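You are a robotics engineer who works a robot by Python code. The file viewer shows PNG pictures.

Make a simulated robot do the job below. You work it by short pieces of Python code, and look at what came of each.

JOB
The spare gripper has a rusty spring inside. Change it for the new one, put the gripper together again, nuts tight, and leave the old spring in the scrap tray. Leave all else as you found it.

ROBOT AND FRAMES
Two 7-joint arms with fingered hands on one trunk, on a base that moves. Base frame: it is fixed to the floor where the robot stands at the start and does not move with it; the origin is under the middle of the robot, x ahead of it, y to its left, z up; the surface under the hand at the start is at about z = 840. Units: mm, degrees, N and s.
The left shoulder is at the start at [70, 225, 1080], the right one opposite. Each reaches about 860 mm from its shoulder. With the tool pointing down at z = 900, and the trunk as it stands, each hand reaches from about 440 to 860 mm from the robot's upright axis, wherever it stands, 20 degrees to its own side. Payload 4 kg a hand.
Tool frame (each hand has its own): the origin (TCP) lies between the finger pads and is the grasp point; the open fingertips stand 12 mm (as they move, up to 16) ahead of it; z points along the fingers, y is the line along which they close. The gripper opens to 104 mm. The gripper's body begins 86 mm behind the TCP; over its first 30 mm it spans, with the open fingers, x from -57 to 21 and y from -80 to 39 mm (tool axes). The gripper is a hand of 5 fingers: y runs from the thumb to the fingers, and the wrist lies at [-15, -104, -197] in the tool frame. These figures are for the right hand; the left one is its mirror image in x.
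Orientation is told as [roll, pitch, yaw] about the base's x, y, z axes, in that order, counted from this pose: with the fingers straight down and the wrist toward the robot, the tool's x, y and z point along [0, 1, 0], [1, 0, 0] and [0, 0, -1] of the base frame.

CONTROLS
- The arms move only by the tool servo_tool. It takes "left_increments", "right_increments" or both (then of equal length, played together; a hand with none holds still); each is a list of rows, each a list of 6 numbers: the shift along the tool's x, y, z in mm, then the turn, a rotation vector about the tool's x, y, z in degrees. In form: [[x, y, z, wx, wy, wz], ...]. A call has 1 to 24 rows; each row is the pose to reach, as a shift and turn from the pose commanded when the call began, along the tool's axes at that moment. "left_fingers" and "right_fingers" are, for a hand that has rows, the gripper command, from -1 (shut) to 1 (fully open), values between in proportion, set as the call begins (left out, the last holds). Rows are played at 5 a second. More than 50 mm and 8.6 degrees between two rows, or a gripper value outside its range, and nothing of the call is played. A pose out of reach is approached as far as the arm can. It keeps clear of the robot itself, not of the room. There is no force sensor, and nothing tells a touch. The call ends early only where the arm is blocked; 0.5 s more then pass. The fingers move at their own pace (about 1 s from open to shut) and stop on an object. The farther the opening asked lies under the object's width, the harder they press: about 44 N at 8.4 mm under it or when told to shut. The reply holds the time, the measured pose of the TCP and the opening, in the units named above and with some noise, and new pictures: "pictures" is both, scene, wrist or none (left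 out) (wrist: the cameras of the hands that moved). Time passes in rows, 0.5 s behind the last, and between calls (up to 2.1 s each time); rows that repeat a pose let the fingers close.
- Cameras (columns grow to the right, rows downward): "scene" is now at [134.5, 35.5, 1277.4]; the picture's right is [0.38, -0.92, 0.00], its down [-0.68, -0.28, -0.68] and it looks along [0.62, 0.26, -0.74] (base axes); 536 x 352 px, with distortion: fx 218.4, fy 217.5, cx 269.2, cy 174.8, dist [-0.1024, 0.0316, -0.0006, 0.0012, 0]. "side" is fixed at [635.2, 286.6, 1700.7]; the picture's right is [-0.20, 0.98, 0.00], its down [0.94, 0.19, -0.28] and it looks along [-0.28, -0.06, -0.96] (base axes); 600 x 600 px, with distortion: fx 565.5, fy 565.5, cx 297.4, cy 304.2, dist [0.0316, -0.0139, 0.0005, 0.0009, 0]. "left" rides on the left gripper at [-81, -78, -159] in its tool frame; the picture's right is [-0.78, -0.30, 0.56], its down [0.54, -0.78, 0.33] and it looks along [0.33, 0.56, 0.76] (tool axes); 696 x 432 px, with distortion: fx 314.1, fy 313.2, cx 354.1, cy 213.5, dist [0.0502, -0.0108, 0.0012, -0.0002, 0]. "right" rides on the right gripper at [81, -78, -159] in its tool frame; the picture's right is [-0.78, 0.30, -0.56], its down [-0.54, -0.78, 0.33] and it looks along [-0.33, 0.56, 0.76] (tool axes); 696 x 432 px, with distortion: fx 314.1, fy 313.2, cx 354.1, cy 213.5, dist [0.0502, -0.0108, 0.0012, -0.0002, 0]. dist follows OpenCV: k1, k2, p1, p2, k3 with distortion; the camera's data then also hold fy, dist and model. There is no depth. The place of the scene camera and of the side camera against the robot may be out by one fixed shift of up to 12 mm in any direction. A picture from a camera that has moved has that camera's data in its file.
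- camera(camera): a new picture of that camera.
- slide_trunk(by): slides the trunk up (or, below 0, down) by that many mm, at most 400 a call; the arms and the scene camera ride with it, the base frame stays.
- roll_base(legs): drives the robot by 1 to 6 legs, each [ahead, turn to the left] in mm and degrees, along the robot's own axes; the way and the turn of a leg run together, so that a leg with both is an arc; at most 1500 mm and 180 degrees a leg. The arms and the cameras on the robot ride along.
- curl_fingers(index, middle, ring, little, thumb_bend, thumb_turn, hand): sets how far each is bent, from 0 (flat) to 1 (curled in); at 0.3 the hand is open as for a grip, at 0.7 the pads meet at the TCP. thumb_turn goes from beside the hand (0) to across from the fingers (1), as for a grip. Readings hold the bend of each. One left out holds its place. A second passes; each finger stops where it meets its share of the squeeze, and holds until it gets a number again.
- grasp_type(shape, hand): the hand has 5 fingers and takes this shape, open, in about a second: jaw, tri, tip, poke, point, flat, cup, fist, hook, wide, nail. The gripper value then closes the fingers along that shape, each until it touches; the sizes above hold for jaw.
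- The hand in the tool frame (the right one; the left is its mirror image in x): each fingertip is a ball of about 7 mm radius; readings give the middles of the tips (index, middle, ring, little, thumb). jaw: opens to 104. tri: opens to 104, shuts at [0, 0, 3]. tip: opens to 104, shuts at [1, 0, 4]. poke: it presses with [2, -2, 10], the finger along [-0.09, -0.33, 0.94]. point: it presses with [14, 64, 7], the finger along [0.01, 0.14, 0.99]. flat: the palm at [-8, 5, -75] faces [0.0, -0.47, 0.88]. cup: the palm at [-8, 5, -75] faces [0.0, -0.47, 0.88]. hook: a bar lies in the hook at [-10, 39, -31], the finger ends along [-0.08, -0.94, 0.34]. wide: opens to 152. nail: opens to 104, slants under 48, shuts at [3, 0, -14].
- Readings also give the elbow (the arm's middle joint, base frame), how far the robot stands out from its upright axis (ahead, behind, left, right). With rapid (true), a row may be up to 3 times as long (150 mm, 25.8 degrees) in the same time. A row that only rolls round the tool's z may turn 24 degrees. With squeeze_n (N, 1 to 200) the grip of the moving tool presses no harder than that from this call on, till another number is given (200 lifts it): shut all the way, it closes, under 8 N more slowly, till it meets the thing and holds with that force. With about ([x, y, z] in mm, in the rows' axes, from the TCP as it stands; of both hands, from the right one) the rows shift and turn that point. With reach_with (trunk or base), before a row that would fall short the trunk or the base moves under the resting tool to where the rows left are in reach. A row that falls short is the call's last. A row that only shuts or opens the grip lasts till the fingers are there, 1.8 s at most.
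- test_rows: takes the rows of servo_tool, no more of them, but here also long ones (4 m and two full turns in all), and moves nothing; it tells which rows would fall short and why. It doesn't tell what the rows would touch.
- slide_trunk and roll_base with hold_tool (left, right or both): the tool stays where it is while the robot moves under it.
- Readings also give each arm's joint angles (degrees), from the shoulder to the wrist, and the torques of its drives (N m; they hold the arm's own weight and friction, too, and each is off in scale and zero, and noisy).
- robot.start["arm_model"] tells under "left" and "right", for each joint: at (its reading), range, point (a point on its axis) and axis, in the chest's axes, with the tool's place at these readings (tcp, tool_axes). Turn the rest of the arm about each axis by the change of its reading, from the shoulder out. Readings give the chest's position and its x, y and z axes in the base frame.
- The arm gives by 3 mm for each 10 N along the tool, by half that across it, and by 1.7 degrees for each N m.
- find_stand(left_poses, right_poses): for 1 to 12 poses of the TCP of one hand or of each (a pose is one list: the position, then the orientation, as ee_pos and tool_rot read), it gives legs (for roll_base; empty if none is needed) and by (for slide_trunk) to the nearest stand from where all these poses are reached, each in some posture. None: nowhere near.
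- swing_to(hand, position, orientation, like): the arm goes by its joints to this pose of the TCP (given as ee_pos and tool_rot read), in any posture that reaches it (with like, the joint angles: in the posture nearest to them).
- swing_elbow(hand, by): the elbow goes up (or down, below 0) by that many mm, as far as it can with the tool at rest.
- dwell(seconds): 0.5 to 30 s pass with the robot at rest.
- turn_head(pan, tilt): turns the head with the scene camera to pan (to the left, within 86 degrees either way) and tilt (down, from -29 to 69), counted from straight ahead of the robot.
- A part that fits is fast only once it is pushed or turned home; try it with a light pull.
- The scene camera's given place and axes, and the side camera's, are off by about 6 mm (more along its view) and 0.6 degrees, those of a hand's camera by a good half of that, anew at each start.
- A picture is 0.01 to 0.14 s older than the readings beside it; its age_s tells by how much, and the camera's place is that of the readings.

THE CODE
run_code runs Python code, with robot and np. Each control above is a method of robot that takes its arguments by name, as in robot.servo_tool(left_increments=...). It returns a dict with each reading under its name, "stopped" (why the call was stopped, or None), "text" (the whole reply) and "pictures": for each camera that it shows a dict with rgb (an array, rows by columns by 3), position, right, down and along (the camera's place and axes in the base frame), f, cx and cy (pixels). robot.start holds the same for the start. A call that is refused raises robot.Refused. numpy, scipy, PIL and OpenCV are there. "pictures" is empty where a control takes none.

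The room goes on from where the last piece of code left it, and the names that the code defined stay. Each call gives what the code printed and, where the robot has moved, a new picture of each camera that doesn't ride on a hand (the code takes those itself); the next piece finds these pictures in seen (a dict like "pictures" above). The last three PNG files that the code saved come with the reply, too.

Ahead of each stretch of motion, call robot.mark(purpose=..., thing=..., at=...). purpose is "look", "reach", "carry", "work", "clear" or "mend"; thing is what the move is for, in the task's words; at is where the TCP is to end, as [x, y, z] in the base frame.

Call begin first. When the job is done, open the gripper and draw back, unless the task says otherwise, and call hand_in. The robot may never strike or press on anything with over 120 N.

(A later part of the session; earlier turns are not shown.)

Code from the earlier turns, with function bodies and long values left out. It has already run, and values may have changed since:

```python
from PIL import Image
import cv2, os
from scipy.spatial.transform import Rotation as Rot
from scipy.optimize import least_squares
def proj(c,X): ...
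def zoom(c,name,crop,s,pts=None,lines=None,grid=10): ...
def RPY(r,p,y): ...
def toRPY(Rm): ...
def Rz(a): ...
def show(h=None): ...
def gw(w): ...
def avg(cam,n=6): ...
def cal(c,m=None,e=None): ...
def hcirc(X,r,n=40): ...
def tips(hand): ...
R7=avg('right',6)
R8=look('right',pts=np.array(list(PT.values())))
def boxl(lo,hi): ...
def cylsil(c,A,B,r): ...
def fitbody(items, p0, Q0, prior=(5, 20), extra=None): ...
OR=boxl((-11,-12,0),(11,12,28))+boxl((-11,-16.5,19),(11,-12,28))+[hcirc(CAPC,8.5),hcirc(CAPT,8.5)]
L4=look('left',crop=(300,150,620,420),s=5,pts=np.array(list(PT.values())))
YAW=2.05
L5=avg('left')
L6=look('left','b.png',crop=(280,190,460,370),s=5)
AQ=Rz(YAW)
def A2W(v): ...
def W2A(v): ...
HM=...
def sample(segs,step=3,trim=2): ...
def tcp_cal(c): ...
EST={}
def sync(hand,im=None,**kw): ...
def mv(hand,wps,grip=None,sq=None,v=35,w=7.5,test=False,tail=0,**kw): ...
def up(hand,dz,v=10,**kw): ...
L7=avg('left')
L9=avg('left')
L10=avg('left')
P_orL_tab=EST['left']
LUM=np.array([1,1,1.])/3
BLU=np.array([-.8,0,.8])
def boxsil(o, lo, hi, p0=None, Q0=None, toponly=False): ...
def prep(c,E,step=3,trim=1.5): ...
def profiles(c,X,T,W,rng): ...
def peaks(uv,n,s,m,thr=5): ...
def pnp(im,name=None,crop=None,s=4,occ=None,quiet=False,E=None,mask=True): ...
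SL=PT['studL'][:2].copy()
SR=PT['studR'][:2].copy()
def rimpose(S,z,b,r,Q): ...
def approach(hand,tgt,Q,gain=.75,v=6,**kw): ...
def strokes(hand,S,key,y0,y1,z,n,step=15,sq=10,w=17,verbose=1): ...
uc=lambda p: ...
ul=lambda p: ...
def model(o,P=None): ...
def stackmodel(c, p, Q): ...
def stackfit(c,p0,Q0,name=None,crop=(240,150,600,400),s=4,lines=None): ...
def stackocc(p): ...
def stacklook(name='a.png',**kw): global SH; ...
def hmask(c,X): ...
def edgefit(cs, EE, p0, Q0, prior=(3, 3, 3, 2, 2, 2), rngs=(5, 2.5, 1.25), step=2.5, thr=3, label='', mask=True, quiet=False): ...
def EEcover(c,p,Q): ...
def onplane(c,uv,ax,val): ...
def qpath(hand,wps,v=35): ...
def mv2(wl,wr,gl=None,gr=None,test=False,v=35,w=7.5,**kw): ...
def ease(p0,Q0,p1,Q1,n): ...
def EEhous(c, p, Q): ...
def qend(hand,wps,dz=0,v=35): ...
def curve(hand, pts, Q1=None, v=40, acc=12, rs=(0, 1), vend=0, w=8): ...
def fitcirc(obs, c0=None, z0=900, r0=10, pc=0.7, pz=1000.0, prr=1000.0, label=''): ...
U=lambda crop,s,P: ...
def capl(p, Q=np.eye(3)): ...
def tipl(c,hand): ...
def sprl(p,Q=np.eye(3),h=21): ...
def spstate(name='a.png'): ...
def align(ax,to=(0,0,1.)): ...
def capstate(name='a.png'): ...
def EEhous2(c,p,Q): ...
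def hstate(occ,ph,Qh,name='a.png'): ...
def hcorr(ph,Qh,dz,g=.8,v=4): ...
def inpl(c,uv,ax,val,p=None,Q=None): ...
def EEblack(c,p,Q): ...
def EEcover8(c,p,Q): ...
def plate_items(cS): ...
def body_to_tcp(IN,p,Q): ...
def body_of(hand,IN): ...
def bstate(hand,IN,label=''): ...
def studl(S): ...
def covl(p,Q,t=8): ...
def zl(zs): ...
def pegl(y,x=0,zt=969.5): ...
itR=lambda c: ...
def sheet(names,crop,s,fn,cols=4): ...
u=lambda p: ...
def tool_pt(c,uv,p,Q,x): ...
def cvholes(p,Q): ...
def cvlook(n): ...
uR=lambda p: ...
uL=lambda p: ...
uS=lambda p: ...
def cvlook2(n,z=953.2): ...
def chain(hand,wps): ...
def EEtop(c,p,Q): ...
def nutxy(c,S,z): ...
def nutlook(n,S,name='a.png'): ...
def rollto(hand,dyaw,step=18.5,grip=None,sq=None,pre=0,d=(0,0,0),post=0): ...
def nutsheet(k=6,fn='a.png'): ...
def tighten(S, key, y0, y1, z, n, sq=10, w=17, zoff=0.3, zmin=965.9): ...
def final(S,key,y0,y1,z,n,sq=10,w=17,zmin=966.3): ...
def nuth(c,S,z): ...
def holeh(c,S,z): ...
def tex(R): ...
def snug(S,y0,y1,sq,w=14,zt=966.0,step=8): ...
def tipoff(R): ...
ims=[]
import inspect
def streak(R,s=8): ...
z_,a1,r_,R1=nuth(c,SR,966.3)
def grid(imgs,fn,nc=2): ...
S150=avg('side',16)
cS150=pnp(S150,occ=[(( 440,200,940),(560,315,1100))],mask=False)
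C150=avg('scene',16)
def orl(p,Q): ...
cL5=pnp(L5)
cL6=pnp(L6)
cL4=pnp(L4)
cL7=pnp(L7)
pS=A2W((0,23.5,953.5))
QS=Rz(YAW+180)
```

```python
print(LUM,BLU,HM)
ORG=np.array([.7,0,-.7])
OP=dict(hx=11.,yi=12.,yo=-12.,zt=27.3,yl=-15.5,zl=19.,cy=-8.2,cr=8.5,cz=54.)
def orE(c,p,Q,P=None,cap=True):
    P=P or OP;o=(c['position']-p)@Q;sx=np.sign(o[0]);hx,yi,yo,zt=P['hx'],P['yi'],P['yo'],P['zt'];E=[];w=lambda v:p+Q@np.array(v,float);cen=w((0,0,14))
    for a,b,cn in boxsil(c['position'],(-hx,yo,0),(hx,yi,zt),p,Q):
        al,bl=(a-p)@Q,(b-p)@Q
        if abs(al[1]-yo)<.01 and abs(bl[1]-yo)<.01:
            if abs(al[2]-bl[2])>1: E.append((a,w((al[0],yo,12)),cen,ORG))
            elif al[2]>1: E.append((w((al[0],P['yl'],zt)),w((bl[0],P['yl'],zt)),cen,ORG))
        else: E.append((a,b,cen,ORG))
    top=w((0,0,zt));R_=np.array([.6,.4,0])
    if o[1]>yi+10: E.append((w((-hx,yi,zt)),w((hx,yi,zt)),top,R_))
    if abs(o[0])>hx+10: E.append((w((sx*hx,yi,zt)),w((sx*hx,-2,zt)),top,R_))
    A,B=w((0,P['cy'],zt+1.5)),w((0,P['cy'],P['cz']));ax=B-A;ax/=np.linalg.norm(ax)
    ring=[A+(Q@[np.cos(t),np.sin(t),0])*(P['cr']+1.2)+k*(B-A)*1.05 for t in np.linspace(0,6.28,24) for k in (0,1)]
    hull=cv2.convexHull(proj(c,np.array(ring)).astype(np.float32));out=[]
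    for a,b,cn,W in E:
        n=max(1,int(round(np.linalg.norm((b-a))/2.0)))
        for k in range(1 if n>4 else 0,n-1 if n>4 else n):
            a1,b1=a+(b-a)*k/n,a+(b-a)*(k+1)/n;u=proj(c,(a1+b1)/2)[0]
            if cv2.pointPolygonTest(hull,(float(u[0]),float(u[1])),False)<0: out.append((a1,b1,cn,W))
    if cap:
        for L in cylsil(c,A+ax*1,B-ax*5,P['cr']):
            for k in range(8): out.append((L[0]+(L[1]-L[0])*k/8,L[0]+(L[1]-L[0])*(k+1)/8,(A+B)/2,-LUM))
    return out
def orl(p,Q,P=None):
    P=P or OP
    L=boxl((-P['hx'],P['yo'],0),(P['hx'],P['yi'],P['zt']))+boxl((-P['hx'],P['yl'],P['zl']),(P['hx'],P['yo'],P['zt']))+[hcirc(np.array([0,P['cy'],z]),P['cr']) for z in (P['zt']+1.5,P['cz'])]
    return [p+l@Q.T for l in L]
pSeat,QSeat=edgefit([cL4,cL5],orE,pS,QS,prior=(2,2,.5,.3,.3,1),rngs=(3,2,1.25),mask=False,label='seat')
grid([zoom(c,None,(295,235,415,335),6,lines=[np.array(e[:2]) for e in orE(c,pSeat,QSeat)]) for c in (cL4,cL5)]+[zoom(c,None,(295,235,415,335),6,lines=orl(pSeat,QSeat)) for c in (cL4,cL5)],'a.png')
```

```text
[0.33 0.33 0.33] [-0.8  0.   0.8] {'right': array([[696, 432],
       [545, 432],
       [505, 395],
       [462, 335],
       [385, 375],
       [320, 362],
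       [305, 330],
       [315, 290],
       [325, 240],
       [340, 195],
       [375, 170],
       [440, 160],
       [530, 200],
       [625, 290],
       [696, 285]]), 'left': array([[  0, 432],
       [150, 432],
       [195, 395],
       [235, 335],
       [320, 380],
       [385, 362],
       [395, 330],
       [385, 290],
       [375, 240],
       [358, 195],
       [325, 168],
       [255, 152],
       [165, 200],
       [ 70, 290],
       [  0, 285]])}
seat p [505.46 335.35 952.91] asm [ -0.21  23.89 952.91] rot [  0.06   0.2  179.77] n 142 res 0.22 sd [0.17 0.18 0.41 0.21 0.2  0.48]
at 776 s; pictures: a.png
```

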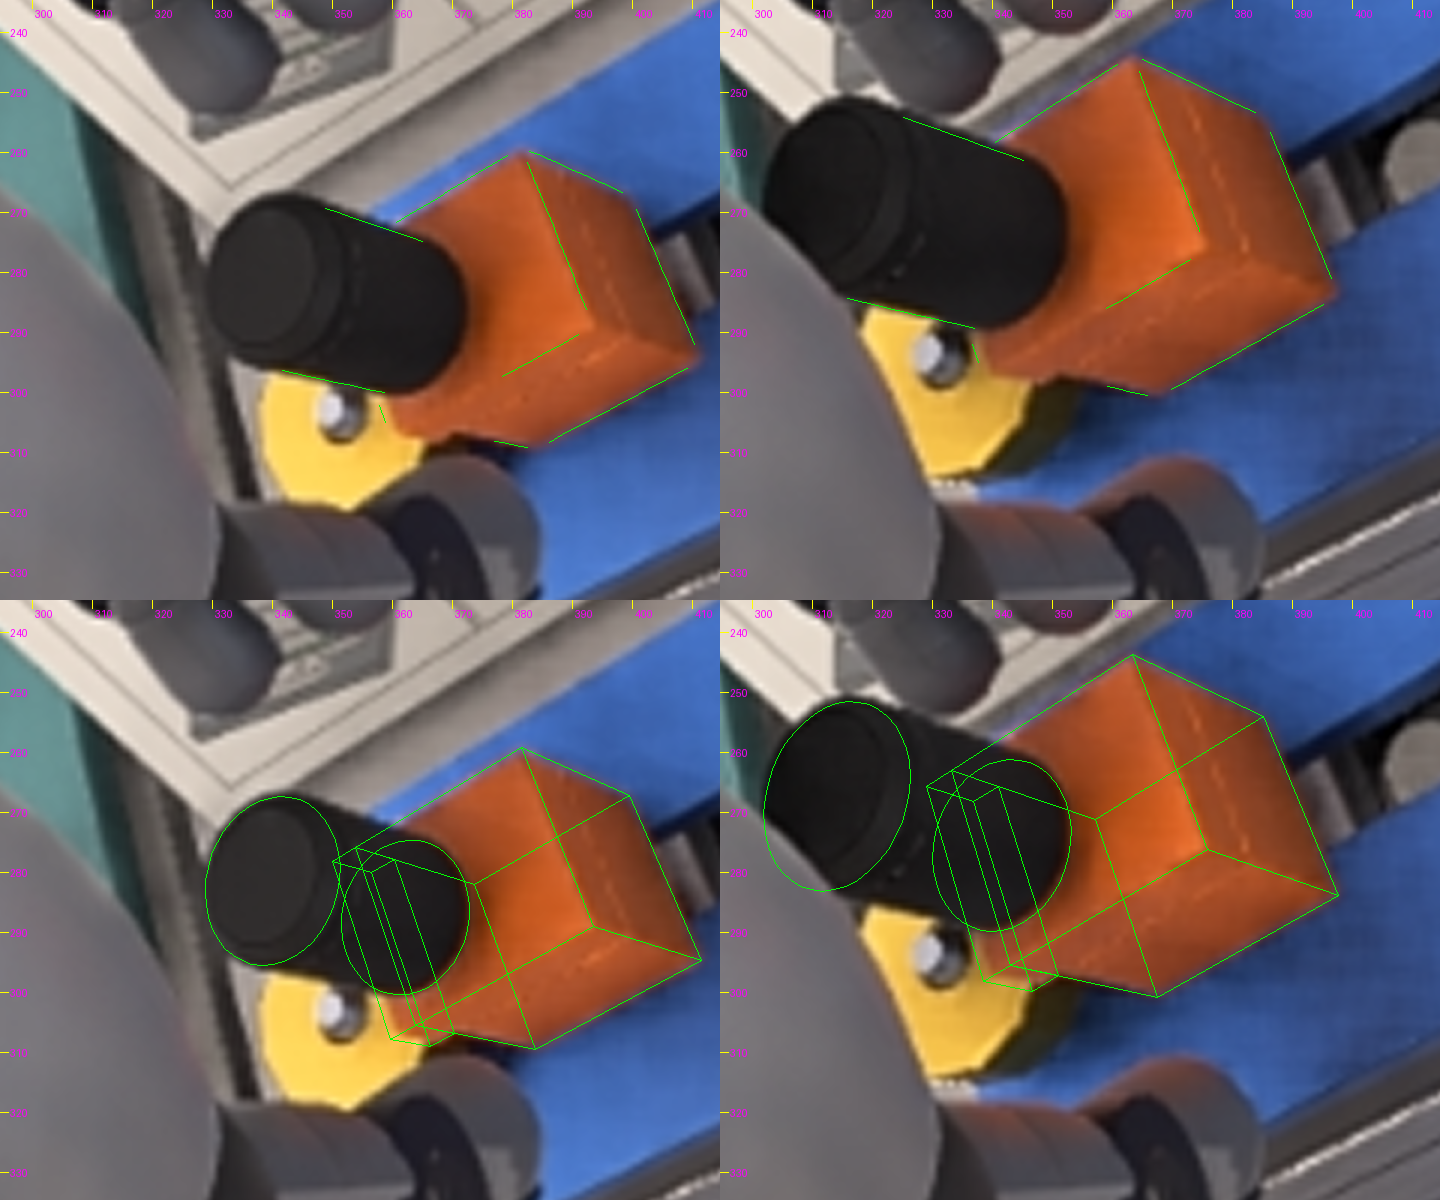

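```python
cL10b=pnp(L10);print(tcp_cal(cL10b)[0],toRPY(tcp_cal(cL10b)[1]))
pT,QT=edgefit([cS150],orE,np.array([534,430,841.]),QS,prior=(3,3,.1,.1,.1,5),rngs=(4,2,1.25),mask=False,label='table side')
pT2,QT2=edgefit([cL10b],orE,pT,QT,prior=(3,3,.1,.1,.1,5),rngs=(4,2,1.25),mask=False,label='table L10')
def fitpar(groups,keys,n=2):
    for it in range(n):
        D=[]
        for cs_,p,Q in groups:
            for c in cs_:
                E=orE(c,p,Q);X,T,Wc,I=prep(c,E,2.5,1.0);uv,nn,ss,m=profiles(c,X,T,Wc,1.5);q,ok=peaks(uv,nn,ss,m,3)
                Xl=(X-p)@Q;J=[]
                for k in keys:
                    d=np.zeros_like(Xl);body=Xl[:,2]<OP['zt']+.3
                    if k=='hx': d[:,0]=np.where(body&(abs(abs(Xl[:,0])-OP['hx'])<.05),np.sign(Xl[:,0]),0)
                    if k=='yi': d[:,1]=body&(abs(Xl[:,1]-OP['yi'])<.05);d[:,1]-=body&(abs(Xl[:,1]-OP['yo'])<.05)
                    if k=='yl': d[:,1]=body&(abs(Xl[:,1]-OP['yl'])<.05)
                    if k=='zt': d[:,2]=abs(Xl[:,2]-OP['zt'])<.05
                    if k=='cy': d[:,1]=~body
                    if k=='cr': d[:,:2]=(~body)[:,None]*(Xl[:,:2]-[0,OP['cy']])/OP['cr']
                    J.append(d)
                D.append((c,Xl[ok],q[ok],nn[ok],np.array(J)[:,ok],len([g for g in groups[:[id(g[1]) for g in groups].index(id(p))]])))
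        def f(x):
            r=[]
            for c,Xl,q,nn,J,g in D:
                y=x[len(keys)+4*g:][:4];p,Q=groups[g][1:];X=p+y[:3]+(Xl+np.tensordot(x[:len(keys)],J,1))@(Rz(y[3])@Q).T
                e=((proj(c,X)-q)*nn).sum(1);r+=list(np.sign(e)*np.sqrt(np.log1p((e/.35)**2)))
            return np.r_[r,x[:len(keys)]/1.,x[len(keys):]/np.tile([2,2,.6,2],len(groups))]
        s=least_squares(f,np.zeros(len(keys)+4*len(groups)));x=s.x
        for k,v in zip(keys,x): OP[k]+=v
        OP['yo']=-OP['yi']
        groups=[(cs_,p+x[len(keys)+4*g:][:3],Rz(x[len(keys)+4*g+3])@Q) for g,(cs_,p,Q) in enumerate(groups)]
        print({k:round(v,2) for k,v in OP.items()},[(W2A(p).round(2),Rot.from_matrix(AQ.T@Q).as_euler('xyz',degrees=True).round(1)) for _,p,Q in groups])
    return groups
G=fitpar([([cL4,cL5],pSeat,QS),([cL10b],pT2,QT2),([cS150],pT,QT)],['hx','yi','yl','zt','cy','cr'],3)
grid([zoom(cL10b,None,(310,235,410,315),7,lines=orl(*G[1][1:])),zoom(cS150,None,(385,402,435,442),14,lines=orl(*G[2][1:])),zoom(cL5,None,(295,235,412,328),6,lines=orl(*G[0][1:])),zoom(cL10b,None,(440,30,610,170),4,lines=pegl(23.8,-.2))],'a.png')
```

```text
pnp left n 100 / 131 med|res| 0.15 d [ 0.19  0.86  0.29  0.03 -0.11  0.  ]
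[536.   435.94 859.88] [-0.42  0.25  2.  ]
table side p [533.06 429.37 841.  ] asm [ 30.7  116.87 841.  ] rot [  -0.     -0.01 -179.48] n 61 res 0.21 sd [0.2  0.28 0.1  0.1  0.1  1.42]
table L10 p [533.63 429.8  840.98] asm [ 31.28 117.29 840.98] rot [  0.     0.   178.81] n 73 res 0.28 sd [0.1  0.11 0.1  0.1  0.1  0.69]
{'hx': np.float64(10.8), 'yi': np.float64(11.84), 'yo': np.float64(-11.84), 'zt': np.float64(27.45), 'yl': np.float64(-14.96), 'zl': 19.0, 'cy': np.float64(-7.87), 'cr': np.float64(8.78), 'cz': 54.0} [(array([ -0.4 ,  23.67, 952.98]), array([   0. ,    0. , -179.9])), (array([ 31.23, 117.15, 840.82]), array([  0. ,   0. , 179.2])), (array([ 30.8 , 116.9 , 841.02]), array([  -0.,   -0., -180.]))]
{'hx': np.float64(10.79), 'yi': np.float64(11.84), 'yo': np.float64(-11.84), 'zt': np.float64(27.45), 'yl': np.float64(-14.93), 'zl': 19.0, 'cy': np.float64(-7.87), 'cr': np.float64(8.78), 'cz': 54.0} [(array([ -0.44,  23.63, 953.06]), array([   0. ,    0. , -179.9])), (array([ 31.22, 117.15, 840.81]), array([  0. ,   0. , 179.3])), (array([ 30.8 , 116.91, 841.01]), array([ -0.,  -0., 180.]))]
{'hx': np.float64(10.79), 'yi': np.float64(11.83), 'yo': np.float64(-11.83), 'zt': np.float64(27.44), 'yl': np.float64(-14.92), 'zl': 19.0, 'cy': np.float64(-7.86), 'cr': np.float64(8.78), 'cz': 54.0} [(array([ -0.46,  23.6 , 953.11]), array([   0. ,    0. , -179.9])), (array([ 31.22, 117.14, 840.83]), array([  0. ,   0. , 179.3])), (array([ 30.8 , 116.91, 841.01]), array([ -0.,  -0., 180.]))]
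at 776 s; pictures: a.png
```

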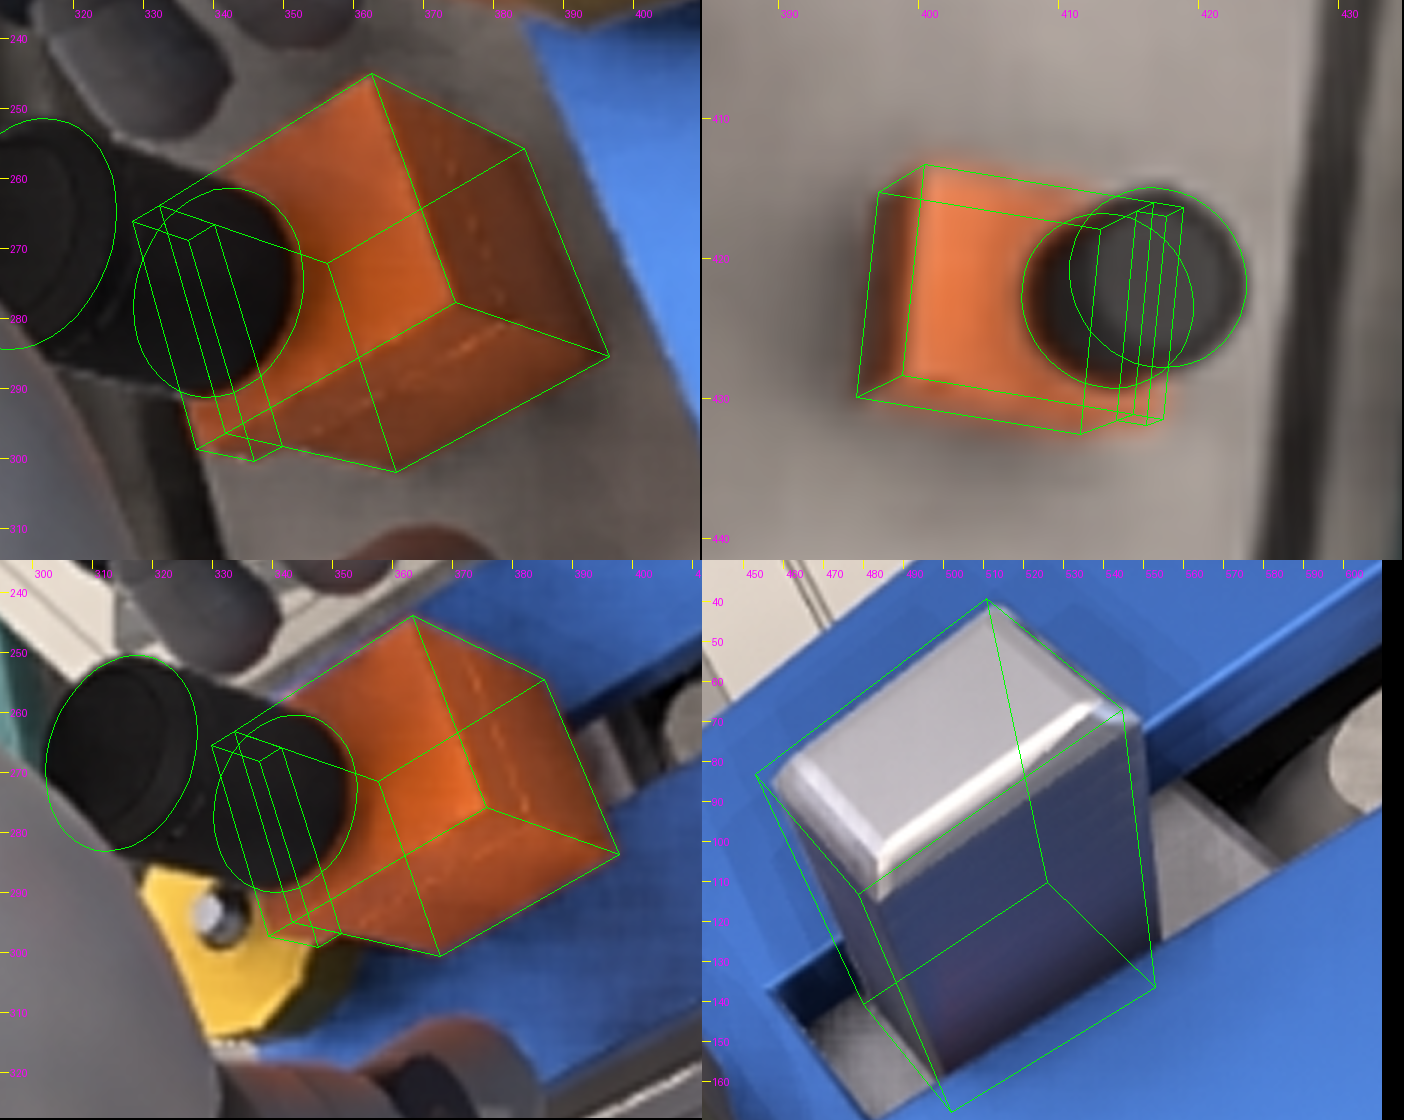

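```python
import linecache
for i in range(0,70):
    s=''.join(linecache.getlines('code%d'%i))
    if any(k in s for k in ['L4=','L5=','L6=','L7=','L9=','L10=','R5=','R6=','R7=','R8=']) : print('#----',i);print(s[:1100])
grid([zoom(cL6,None,(270,180,430,360),4,lines=orl(*G[0][1:])),zoom(cal(L9),None,(270,180,430,360),4)],'a.png')
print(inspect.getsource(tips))
```

```text
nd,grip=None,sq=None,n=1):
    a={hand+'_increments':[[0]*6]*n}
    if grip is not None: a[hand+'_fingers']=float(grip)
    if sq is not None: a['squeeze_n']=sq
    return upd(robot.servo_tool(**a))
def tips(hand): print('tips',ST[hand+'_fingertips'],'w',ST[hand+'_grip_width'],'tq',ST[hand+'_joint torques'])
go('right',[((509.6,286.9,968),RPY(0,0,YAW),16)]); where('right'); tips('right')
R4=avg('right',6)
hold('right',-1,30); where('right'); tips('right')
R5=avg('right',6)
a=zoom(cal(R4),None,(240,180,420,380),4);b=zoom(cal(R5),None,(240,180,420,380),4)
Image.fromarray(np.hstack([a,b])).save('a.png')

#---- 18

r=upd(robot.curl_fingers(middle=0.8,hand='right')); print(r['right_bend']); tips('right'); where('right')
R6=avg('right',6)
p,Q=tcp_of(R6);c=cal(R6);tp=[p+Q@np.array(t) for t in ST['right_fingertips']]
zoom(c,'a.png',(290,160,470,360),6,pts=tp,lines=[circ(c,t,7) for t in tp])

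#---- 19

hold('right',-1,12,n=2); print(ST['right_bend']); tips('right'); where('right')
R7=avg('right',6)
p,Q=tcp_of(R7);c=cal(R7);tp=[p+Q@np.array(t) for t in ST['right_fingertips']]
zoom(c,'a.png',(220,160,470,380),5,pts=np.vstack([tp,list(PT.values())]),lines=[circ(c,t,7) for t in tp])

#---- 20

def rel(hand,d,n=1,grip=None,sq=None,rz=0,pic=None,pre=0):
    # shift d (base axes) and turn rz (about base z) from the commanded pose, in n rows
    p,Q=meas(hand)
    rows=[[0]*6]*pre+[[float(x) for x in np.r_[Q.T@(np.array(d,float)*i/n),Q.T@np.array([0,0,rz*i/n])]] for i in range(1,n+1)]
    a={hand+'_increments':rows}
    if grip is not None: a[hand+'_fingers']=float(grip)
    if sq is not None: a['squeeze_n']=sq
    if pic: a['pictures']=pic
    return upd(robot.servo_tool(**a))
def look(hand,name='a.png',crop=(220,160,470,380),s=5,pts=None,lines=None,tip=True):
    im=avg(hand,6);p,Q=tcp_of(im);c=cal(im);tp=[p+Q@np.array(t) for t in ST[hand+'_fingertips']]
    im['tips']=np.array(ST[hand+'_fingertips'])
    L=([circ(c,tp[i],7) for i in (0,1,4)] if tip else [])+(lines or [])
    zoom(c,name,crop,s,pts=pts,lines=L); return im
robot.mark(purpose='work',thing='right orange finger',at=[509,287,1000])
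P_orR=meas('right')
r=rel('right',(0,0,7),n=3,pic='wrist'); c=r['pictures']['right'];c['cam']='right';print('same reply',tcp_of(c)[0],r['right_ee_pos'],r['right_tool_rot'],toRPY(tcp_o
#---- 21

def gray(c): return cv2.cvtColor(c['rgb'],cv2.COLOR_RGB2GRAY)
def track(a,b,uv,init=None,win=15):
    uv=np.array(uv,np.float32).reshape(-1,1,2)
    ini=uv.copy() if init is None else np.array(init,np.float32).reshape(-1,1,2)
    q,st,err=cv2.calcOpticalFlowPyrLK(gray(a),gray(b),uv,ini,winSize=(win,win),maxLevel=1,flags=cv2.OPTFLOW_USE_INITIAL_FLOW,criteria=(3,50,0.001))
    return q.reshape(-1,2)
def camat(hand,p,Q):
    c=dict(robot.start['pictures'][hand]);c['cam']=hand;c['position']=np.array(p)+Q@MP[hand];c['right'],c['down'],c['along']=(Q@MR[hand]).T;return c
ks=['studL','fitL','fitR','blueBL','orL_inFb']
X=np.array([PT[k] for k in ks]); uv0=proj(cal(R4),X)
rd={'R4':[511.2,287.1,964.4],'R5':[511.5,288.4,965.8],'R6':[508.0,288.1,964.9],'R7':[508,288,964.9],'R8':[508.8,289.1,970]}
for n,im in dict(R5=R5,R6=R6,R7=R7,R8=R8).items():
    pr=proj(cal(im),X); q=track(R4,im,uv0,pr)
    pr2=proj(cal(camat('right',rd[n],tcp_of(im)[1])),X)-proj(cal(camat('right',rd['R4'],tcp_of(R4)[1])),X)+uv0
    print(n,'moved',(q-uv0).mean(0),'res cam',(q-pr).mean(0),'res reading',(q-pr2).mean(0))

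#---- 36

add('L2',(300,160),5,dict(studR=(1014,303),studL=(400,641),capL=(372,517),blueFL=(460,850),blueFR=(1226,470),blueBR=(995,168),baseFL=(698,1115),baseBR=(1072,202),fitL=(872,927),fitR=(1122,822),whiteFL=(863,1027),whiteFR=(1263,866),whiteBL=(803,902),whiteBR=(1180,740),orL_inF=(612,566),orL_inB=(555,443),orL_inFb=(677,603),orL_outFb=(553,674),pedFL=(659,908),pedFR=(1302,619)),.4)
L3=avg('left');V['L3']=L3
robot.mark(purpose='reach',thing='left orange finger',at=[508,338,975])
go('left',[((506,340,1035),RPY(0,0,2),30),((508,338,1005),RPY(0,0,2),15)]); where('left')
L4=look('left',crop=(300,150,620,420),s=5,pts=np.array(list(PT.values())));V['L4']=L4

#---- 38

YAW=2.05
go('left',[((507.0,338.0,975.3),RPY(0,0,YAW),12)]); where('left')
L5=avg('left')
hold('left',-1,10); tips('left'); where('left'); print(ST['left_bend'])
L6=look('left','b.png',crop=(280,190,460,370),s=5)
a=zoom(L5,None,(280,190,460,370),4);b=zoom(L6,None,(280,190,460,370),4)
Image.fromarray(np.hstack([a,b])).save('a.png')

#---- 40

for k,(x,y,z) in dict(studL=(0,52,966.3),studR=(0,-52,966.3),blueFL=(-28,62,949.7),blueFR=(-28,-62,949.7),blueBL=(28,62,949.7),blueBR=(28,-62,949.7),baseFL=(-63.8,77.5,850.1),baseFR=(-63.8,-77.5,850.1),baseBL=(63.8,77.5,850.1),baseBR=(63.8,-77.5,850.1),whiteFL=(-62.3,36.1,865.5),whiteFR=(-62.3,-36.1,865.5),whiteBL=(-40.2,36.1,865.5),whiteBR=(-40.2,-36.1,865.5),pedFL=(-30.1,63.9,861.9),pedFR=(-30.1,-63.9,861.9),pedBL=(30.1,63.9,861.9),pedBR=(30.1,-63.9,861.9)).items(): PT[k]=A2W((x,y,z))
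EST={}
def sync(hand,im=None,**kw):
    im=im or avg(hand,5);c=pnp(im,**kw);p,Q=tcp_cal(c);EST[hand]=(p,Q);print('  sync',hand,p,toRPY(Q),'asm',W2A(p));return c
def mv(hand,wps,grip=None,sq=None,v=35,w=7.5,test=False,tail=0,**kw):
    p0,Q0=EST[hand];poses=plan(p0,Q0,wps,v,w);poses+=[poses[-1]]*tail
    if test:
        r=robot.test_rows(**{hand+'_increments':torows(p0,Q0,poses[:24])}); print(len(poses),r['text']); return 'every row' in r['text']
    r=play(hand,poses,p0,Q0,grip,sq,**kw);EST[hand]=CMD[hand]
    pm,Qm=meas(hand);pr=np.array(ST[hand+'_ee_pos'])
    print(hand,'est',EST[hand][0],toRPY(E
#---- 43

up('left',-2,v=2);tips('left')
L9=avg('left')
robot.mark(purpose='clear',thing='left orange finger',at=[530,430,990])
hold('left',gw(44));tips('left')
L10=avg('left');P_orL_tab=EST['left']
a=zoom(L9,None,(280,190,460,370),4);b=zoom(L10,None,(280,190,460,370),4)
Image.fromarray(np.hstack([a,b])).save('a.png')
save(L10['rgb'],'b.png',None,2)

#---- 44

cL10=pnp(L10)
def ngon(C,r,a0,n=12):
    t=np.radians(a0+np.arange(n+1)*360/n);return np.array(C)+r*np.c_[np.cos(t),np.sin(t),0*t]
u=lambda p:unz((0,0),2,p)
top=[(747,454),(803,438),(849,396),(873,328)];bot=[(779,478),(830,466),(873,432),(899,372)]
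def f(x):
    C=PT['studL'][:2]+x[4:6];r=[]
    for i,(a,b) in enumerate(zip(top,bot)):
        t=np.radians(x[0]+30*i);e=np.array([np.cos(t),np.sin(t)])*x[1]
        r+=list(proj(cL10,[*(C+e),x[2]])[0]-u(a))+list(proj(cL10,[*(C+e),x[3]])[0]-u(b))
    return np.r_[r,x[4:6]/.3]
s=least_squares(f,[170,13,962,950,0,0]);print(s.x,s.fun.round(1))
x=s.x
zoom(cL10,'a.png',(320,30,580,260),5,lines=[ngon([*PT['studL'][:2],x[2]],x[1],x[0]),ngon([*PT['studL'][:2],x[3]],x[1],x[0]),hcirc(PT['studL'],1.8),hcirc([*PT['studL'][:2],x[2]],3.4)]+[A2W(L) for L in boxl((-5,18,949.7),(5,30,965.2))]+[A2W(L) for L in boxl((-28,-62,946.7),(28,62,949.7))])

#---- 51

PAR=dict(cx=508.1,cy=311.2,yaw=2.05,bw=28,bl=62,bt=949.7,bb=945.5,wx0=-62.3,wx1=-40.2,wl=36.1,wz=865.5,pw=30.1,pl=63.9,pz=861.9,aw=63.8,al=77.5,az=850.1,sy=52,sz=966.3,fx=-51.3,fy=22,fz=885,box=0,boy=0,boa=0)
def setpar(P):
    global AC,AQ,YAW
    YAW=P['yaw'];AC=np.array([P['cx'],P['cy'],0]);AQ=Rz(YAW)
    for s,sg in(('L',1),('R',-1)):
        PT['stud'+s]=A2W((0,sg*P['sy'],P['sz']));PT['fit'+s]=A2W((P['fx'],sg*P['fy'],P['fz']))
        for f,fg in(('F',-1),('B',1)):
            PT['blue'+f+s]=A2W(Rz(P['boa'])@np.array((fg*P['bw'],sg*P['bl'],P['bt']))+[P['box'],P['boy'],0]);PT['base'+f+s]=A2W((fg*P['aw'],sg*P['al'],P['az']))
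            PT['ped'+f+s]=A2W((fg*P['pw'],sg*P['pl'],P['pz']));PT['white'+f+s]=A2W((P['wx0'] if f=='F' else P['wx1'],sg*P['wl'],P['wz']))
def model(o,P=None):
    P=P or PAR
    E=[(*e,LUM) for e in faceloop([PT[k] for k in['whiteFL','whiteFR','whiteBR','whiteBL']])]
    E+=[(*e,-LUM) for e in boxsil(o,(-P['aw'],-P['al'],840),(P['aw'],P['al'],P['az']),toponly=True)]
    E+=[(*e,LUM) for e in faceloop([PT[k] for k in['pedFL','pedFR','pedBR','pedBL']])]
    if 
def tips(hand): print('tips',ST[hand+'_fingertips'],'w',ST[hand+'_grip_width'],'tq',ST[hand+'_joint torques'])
at 776 s; pictures: a.png
```

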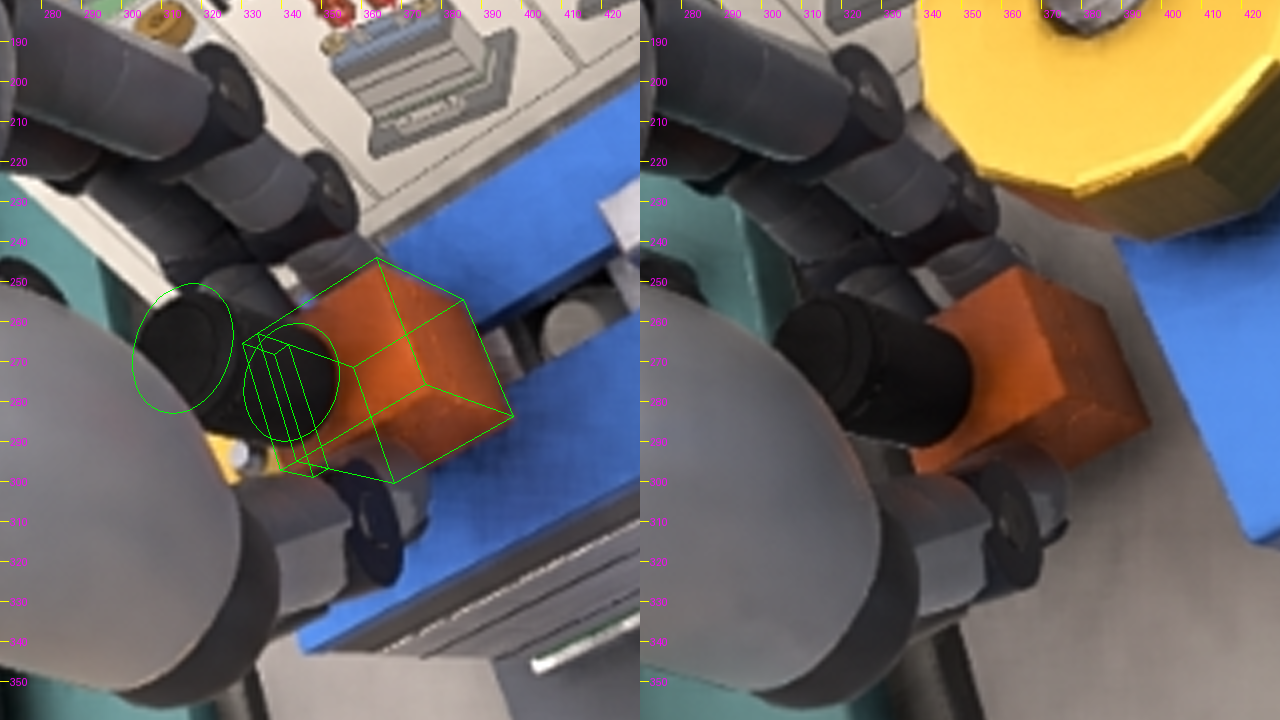

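```python
print(L6.get('tips'),R7.get('tips'),R8.get('tips'))
p,Q=tcp_cal(cL6);pb,Qb=edgefit([cL6],orE,*G[0][1:],prior=(2,2,1,1,1,2),rngs=(3,2,1.25),mask=False,label='L6')
for t in L6['tips']: print(((p+Q@t)-pb)@Qb)
print('tcp in body',(p-pb)@Qb)
cL9=pnp(L9);p,Q=tcp_cal(cL9);pb,Qb=edgefit([cL9],orE,*G[1][1:],prior=(2,2,1,1,1,2),rngs=(3,2,1.25),mask=False,label='L9');print('tcp in body',(p-pb)@Qb)
p,Q=tcp_cal(cL7);pb,Qb=edgefit([cL7],orE,G[0][1]+p-tcp_cal(cL6)[0],G[0][2],prior=(2,2,1,1,1,2),rngs=(3,2,1.25),mask=False,label='L7');print('tcp in body',(p-pb)@Qb)
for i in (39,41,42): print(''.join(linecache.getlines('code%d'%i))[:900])
tips('left')
```

```text
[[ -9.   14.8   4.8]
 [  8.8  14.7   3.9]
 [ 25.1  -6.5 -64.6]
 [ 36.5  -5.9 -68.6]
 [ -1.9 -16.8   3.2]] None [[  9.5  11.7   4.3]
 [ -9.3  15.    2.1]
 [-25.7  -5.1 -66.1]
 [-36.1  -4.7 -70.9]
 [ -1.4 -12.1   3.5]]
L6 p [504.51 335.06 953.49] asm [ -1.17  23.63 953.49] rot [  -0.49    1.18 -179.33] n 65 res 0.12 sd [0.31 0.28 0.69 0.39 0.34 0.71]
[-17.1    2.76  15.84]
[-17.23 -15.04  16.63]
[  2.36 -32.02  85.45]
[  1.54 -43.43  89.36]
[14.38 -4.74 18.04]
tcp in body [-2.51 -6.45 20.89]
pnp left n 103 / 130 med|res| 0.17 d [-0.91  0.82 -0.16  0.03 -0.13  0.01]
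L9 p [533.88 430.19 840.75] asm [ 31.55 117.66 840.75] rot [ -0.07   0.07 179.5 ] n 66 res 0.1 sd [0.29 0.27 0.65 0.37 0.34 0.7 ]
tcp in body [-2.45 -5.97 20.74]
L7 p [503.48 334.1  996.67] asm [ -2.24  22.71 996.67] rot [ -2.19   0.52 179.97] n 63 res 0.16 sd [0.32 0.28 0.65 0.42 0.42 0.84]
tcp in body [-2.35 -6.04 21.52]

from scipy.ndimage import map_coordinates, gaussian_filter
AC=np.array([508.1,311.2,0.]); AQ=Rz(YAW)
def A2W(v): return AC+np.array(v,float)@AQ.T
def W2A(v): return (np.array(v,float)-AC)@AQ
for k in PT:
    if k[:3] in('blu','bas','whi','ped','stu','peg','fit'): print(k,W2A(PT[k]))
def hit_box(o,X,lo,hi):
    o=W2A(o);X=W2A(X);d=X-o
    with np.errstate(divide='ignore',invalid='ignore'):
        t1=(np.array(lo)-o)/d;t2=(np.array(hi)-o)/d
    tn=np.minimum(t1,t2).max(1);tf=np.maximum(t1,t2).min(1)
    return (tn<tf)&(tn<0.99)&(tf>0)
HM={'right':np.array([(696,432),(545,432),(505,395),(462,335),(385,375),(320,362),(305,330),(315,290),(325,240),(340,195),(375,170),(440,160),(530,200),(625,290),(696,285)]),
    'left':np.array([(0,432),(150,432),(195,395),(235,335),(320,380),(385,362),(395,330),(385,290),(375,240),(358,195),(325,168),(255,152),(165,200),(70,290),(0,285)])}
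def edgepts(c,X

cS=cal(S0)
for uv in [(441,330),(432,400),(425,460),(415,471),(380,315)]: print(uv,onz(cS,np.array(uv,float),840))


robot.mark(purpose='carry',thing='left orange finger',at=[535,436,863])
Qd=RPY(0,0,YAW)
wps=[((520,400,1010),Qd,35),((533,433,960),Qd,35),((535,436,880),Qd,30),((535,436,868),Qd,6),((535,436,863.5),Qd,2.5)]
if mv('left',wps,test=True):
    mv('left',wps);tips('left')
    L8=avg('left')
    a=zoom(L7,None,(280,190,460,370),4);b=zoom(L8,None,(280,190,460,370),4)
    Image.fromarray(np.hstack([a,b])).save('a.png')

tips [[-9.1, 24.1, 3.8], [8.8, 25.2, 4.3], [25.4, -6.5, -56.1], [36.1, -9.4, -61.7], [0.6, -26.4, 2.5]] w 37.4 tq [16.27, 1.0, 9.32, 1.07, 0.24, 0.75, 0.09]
at 776 s; pictures: none, as the robot has not moved
```

```python
Qd=RPY(0,0,YAW)
GT=A2W((33.0,120.5,865))
wps=curve('left',[(509.5,261,985),(512,290,1003),(524,380,1003),(533,425,975),(GT[0],GT[1],930),(GT[0],GT[1],874)],Qd,v=38,acc=9,rs=(.07,.6))
print(len(wps),qend('left',wps,v=60))
if mv('left',wps,test=True,v=60,w=8.4):
    robot.mark(purpose='reach',thing='left orange finger',at=[float(v) for v in GT])
    mv('left',wps,grip=gw(42),v=60,w=8.4)
    L151=avg('left',10);cL151=sync('left',L151);show('left')
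    pb,Qb=edgefit([cL151],orE,*G[1][1:],prior=(2,2,.2,.2,.2,2),rngs=(3,2,1.25),mask=False,label='table')
    zoom(cL151,'a.png',(300,10,696,330),3.5,lines=orl(pb,Qb)+pegl(23,0))
```

```text
16 (array([  88.,   30., -100.,   75.,   76.,  -44.,   25.]), array([0.]))
16 every row is in reach
left fingertips at the last pose, as now bent (base frame): [[560.0, 427.0, 870.0], [559.0, 445.0, 870.0], [527.0, 460.0, 930.0], [524.0, 471.0, 936.0], [509.0, 434.0, 871.0]]
left est [535.23 433.07 874.  ] [0.   0.   2.03] meas-est [-1.12  3.    1.68] [0.19 0.15 0.03] w 42.1 t 779.6
pnp left n 131 / 141 med|res| 0.14 d [ 0.54  0.01  0.69 -0.04  0.11  0.03]
  sync left [535.02 435.87 875.73] [0.15 0.26 2.09] asm [ 32.89 123.31 875.73]
left pos [533.4, 436.2, 876.1] rot [0.2, 0.1, 2.1] w 42.1 tri q [87.9, 29.9, -100.2, 74.6, 76.4, -44.0, 24.3]
t 779.6 stopped None
table p [533.71 429.85 840.82] asm [ 31.36 117.34 840.82] rot [ -0.01  -0.06 178.94] n 73 res 0.11 sd [0.12 0.13 0.19 0.17 0.17 0.62]
at 780 s; pictures: scene, side, a.png
```

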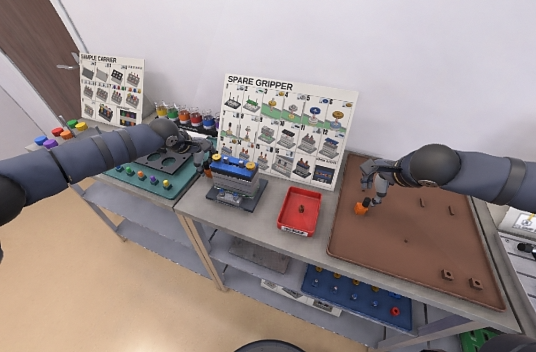

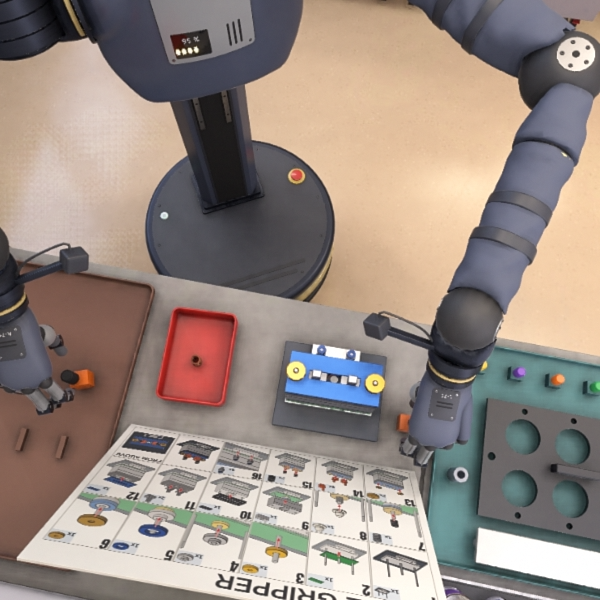

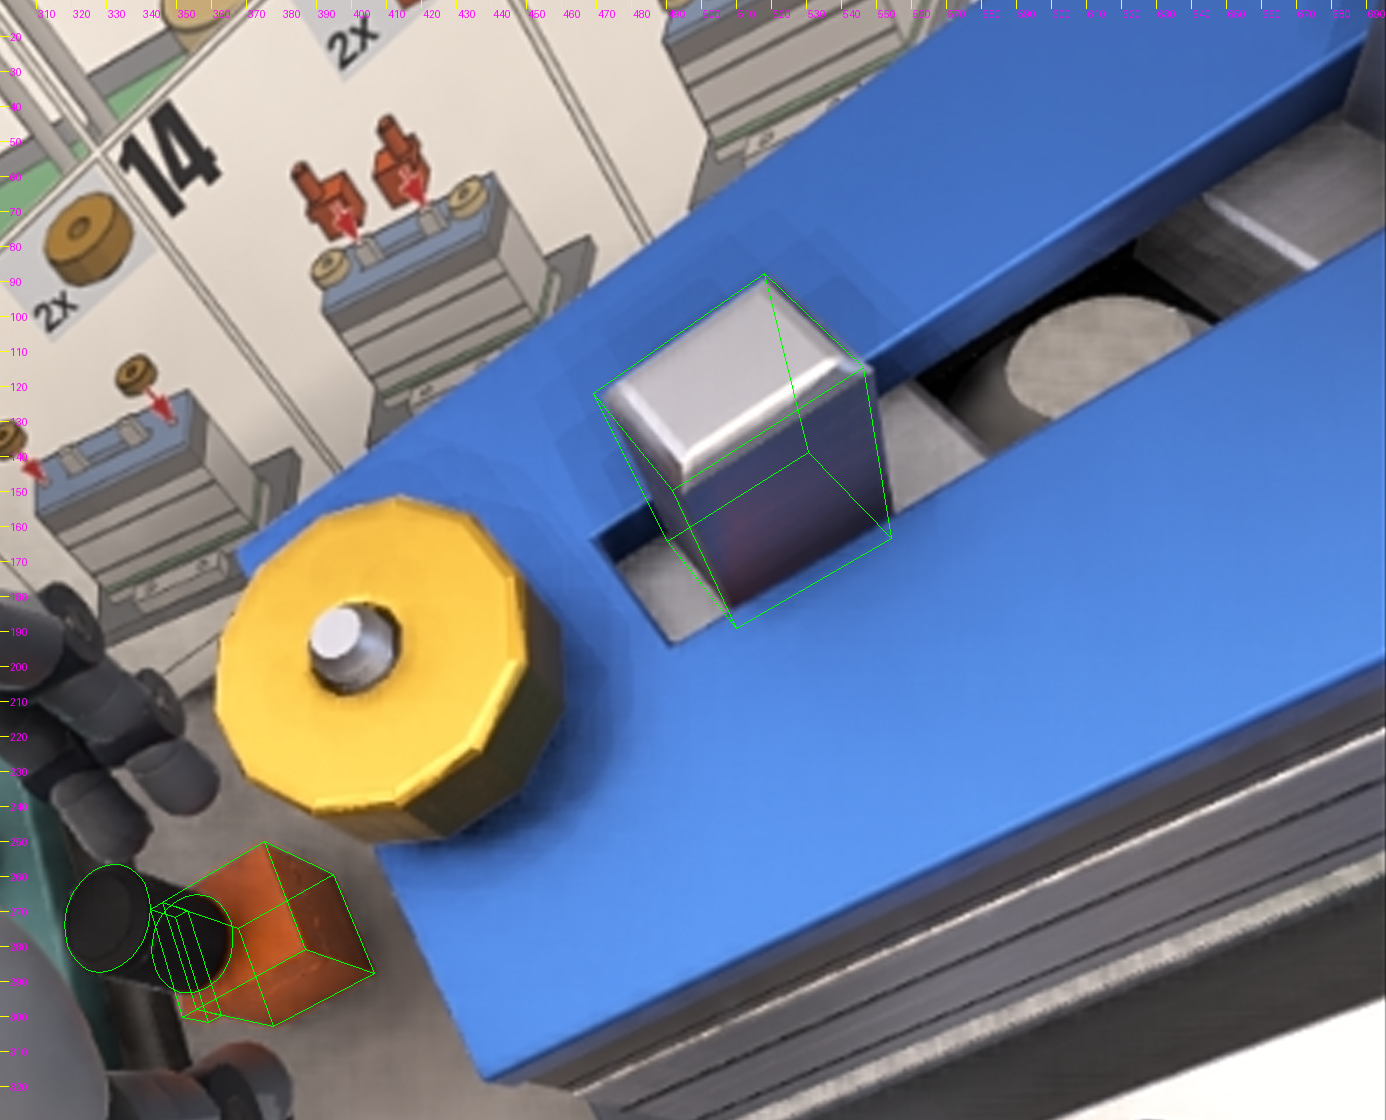

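```python
for nm,c in (('orig L9',cL9),('orig L10',cL10b),('now',cL151)):
    z,a,r,R=nuth(c,SL,966.3);print(nm,round(z,2),a,round(r,2),streak(R)[:2]);ims.append(R)
for nm,c in (('orig L5 R',cL5),('orig L7 R',cL7)):
    z,a,r,R=nuth(c,SR,966.3);print(nm,round(z,2),a,round(r,2),streak(R)[:2]);ims.append(R)
nutsheet(5,'a.png')
S151=avg('side',16);cS151=pnp(S151,mask=False)
grid([zoom(cS151,None,(280,355,390,400),12,lines=pegl(23,0)+pegl(-23.5,0)),zoom(cS151,None,(280,355,390,400),12)],'b.png',1)
grid([zoom(cL10b,None,(330,20,600,260),2.5),zoom(cL151,None,(330,50,600,290),2.5)],'c.png')
```

```text
orig L9 965.97 3.0 13.16 (74, np.float64(0.15))
orig L10 965.98 2.5 13.18 (92, np.float64(0.16))
now 966.87 21.5 12.98 (72, np.float64(0.17))
orig L5 R 964.7 3.0 13.05 (118, np.float64(0.19))
orig L7 R 964.33 3.0 13.08 (118, np.float64(0.17))
pnp side n 290 / 335 med|res| 0.11 d [ 0.14  0.24 -0.42 -0.01  0.01  0.  ]
at 780 s; pictures: a.png, b.png, c.png
```

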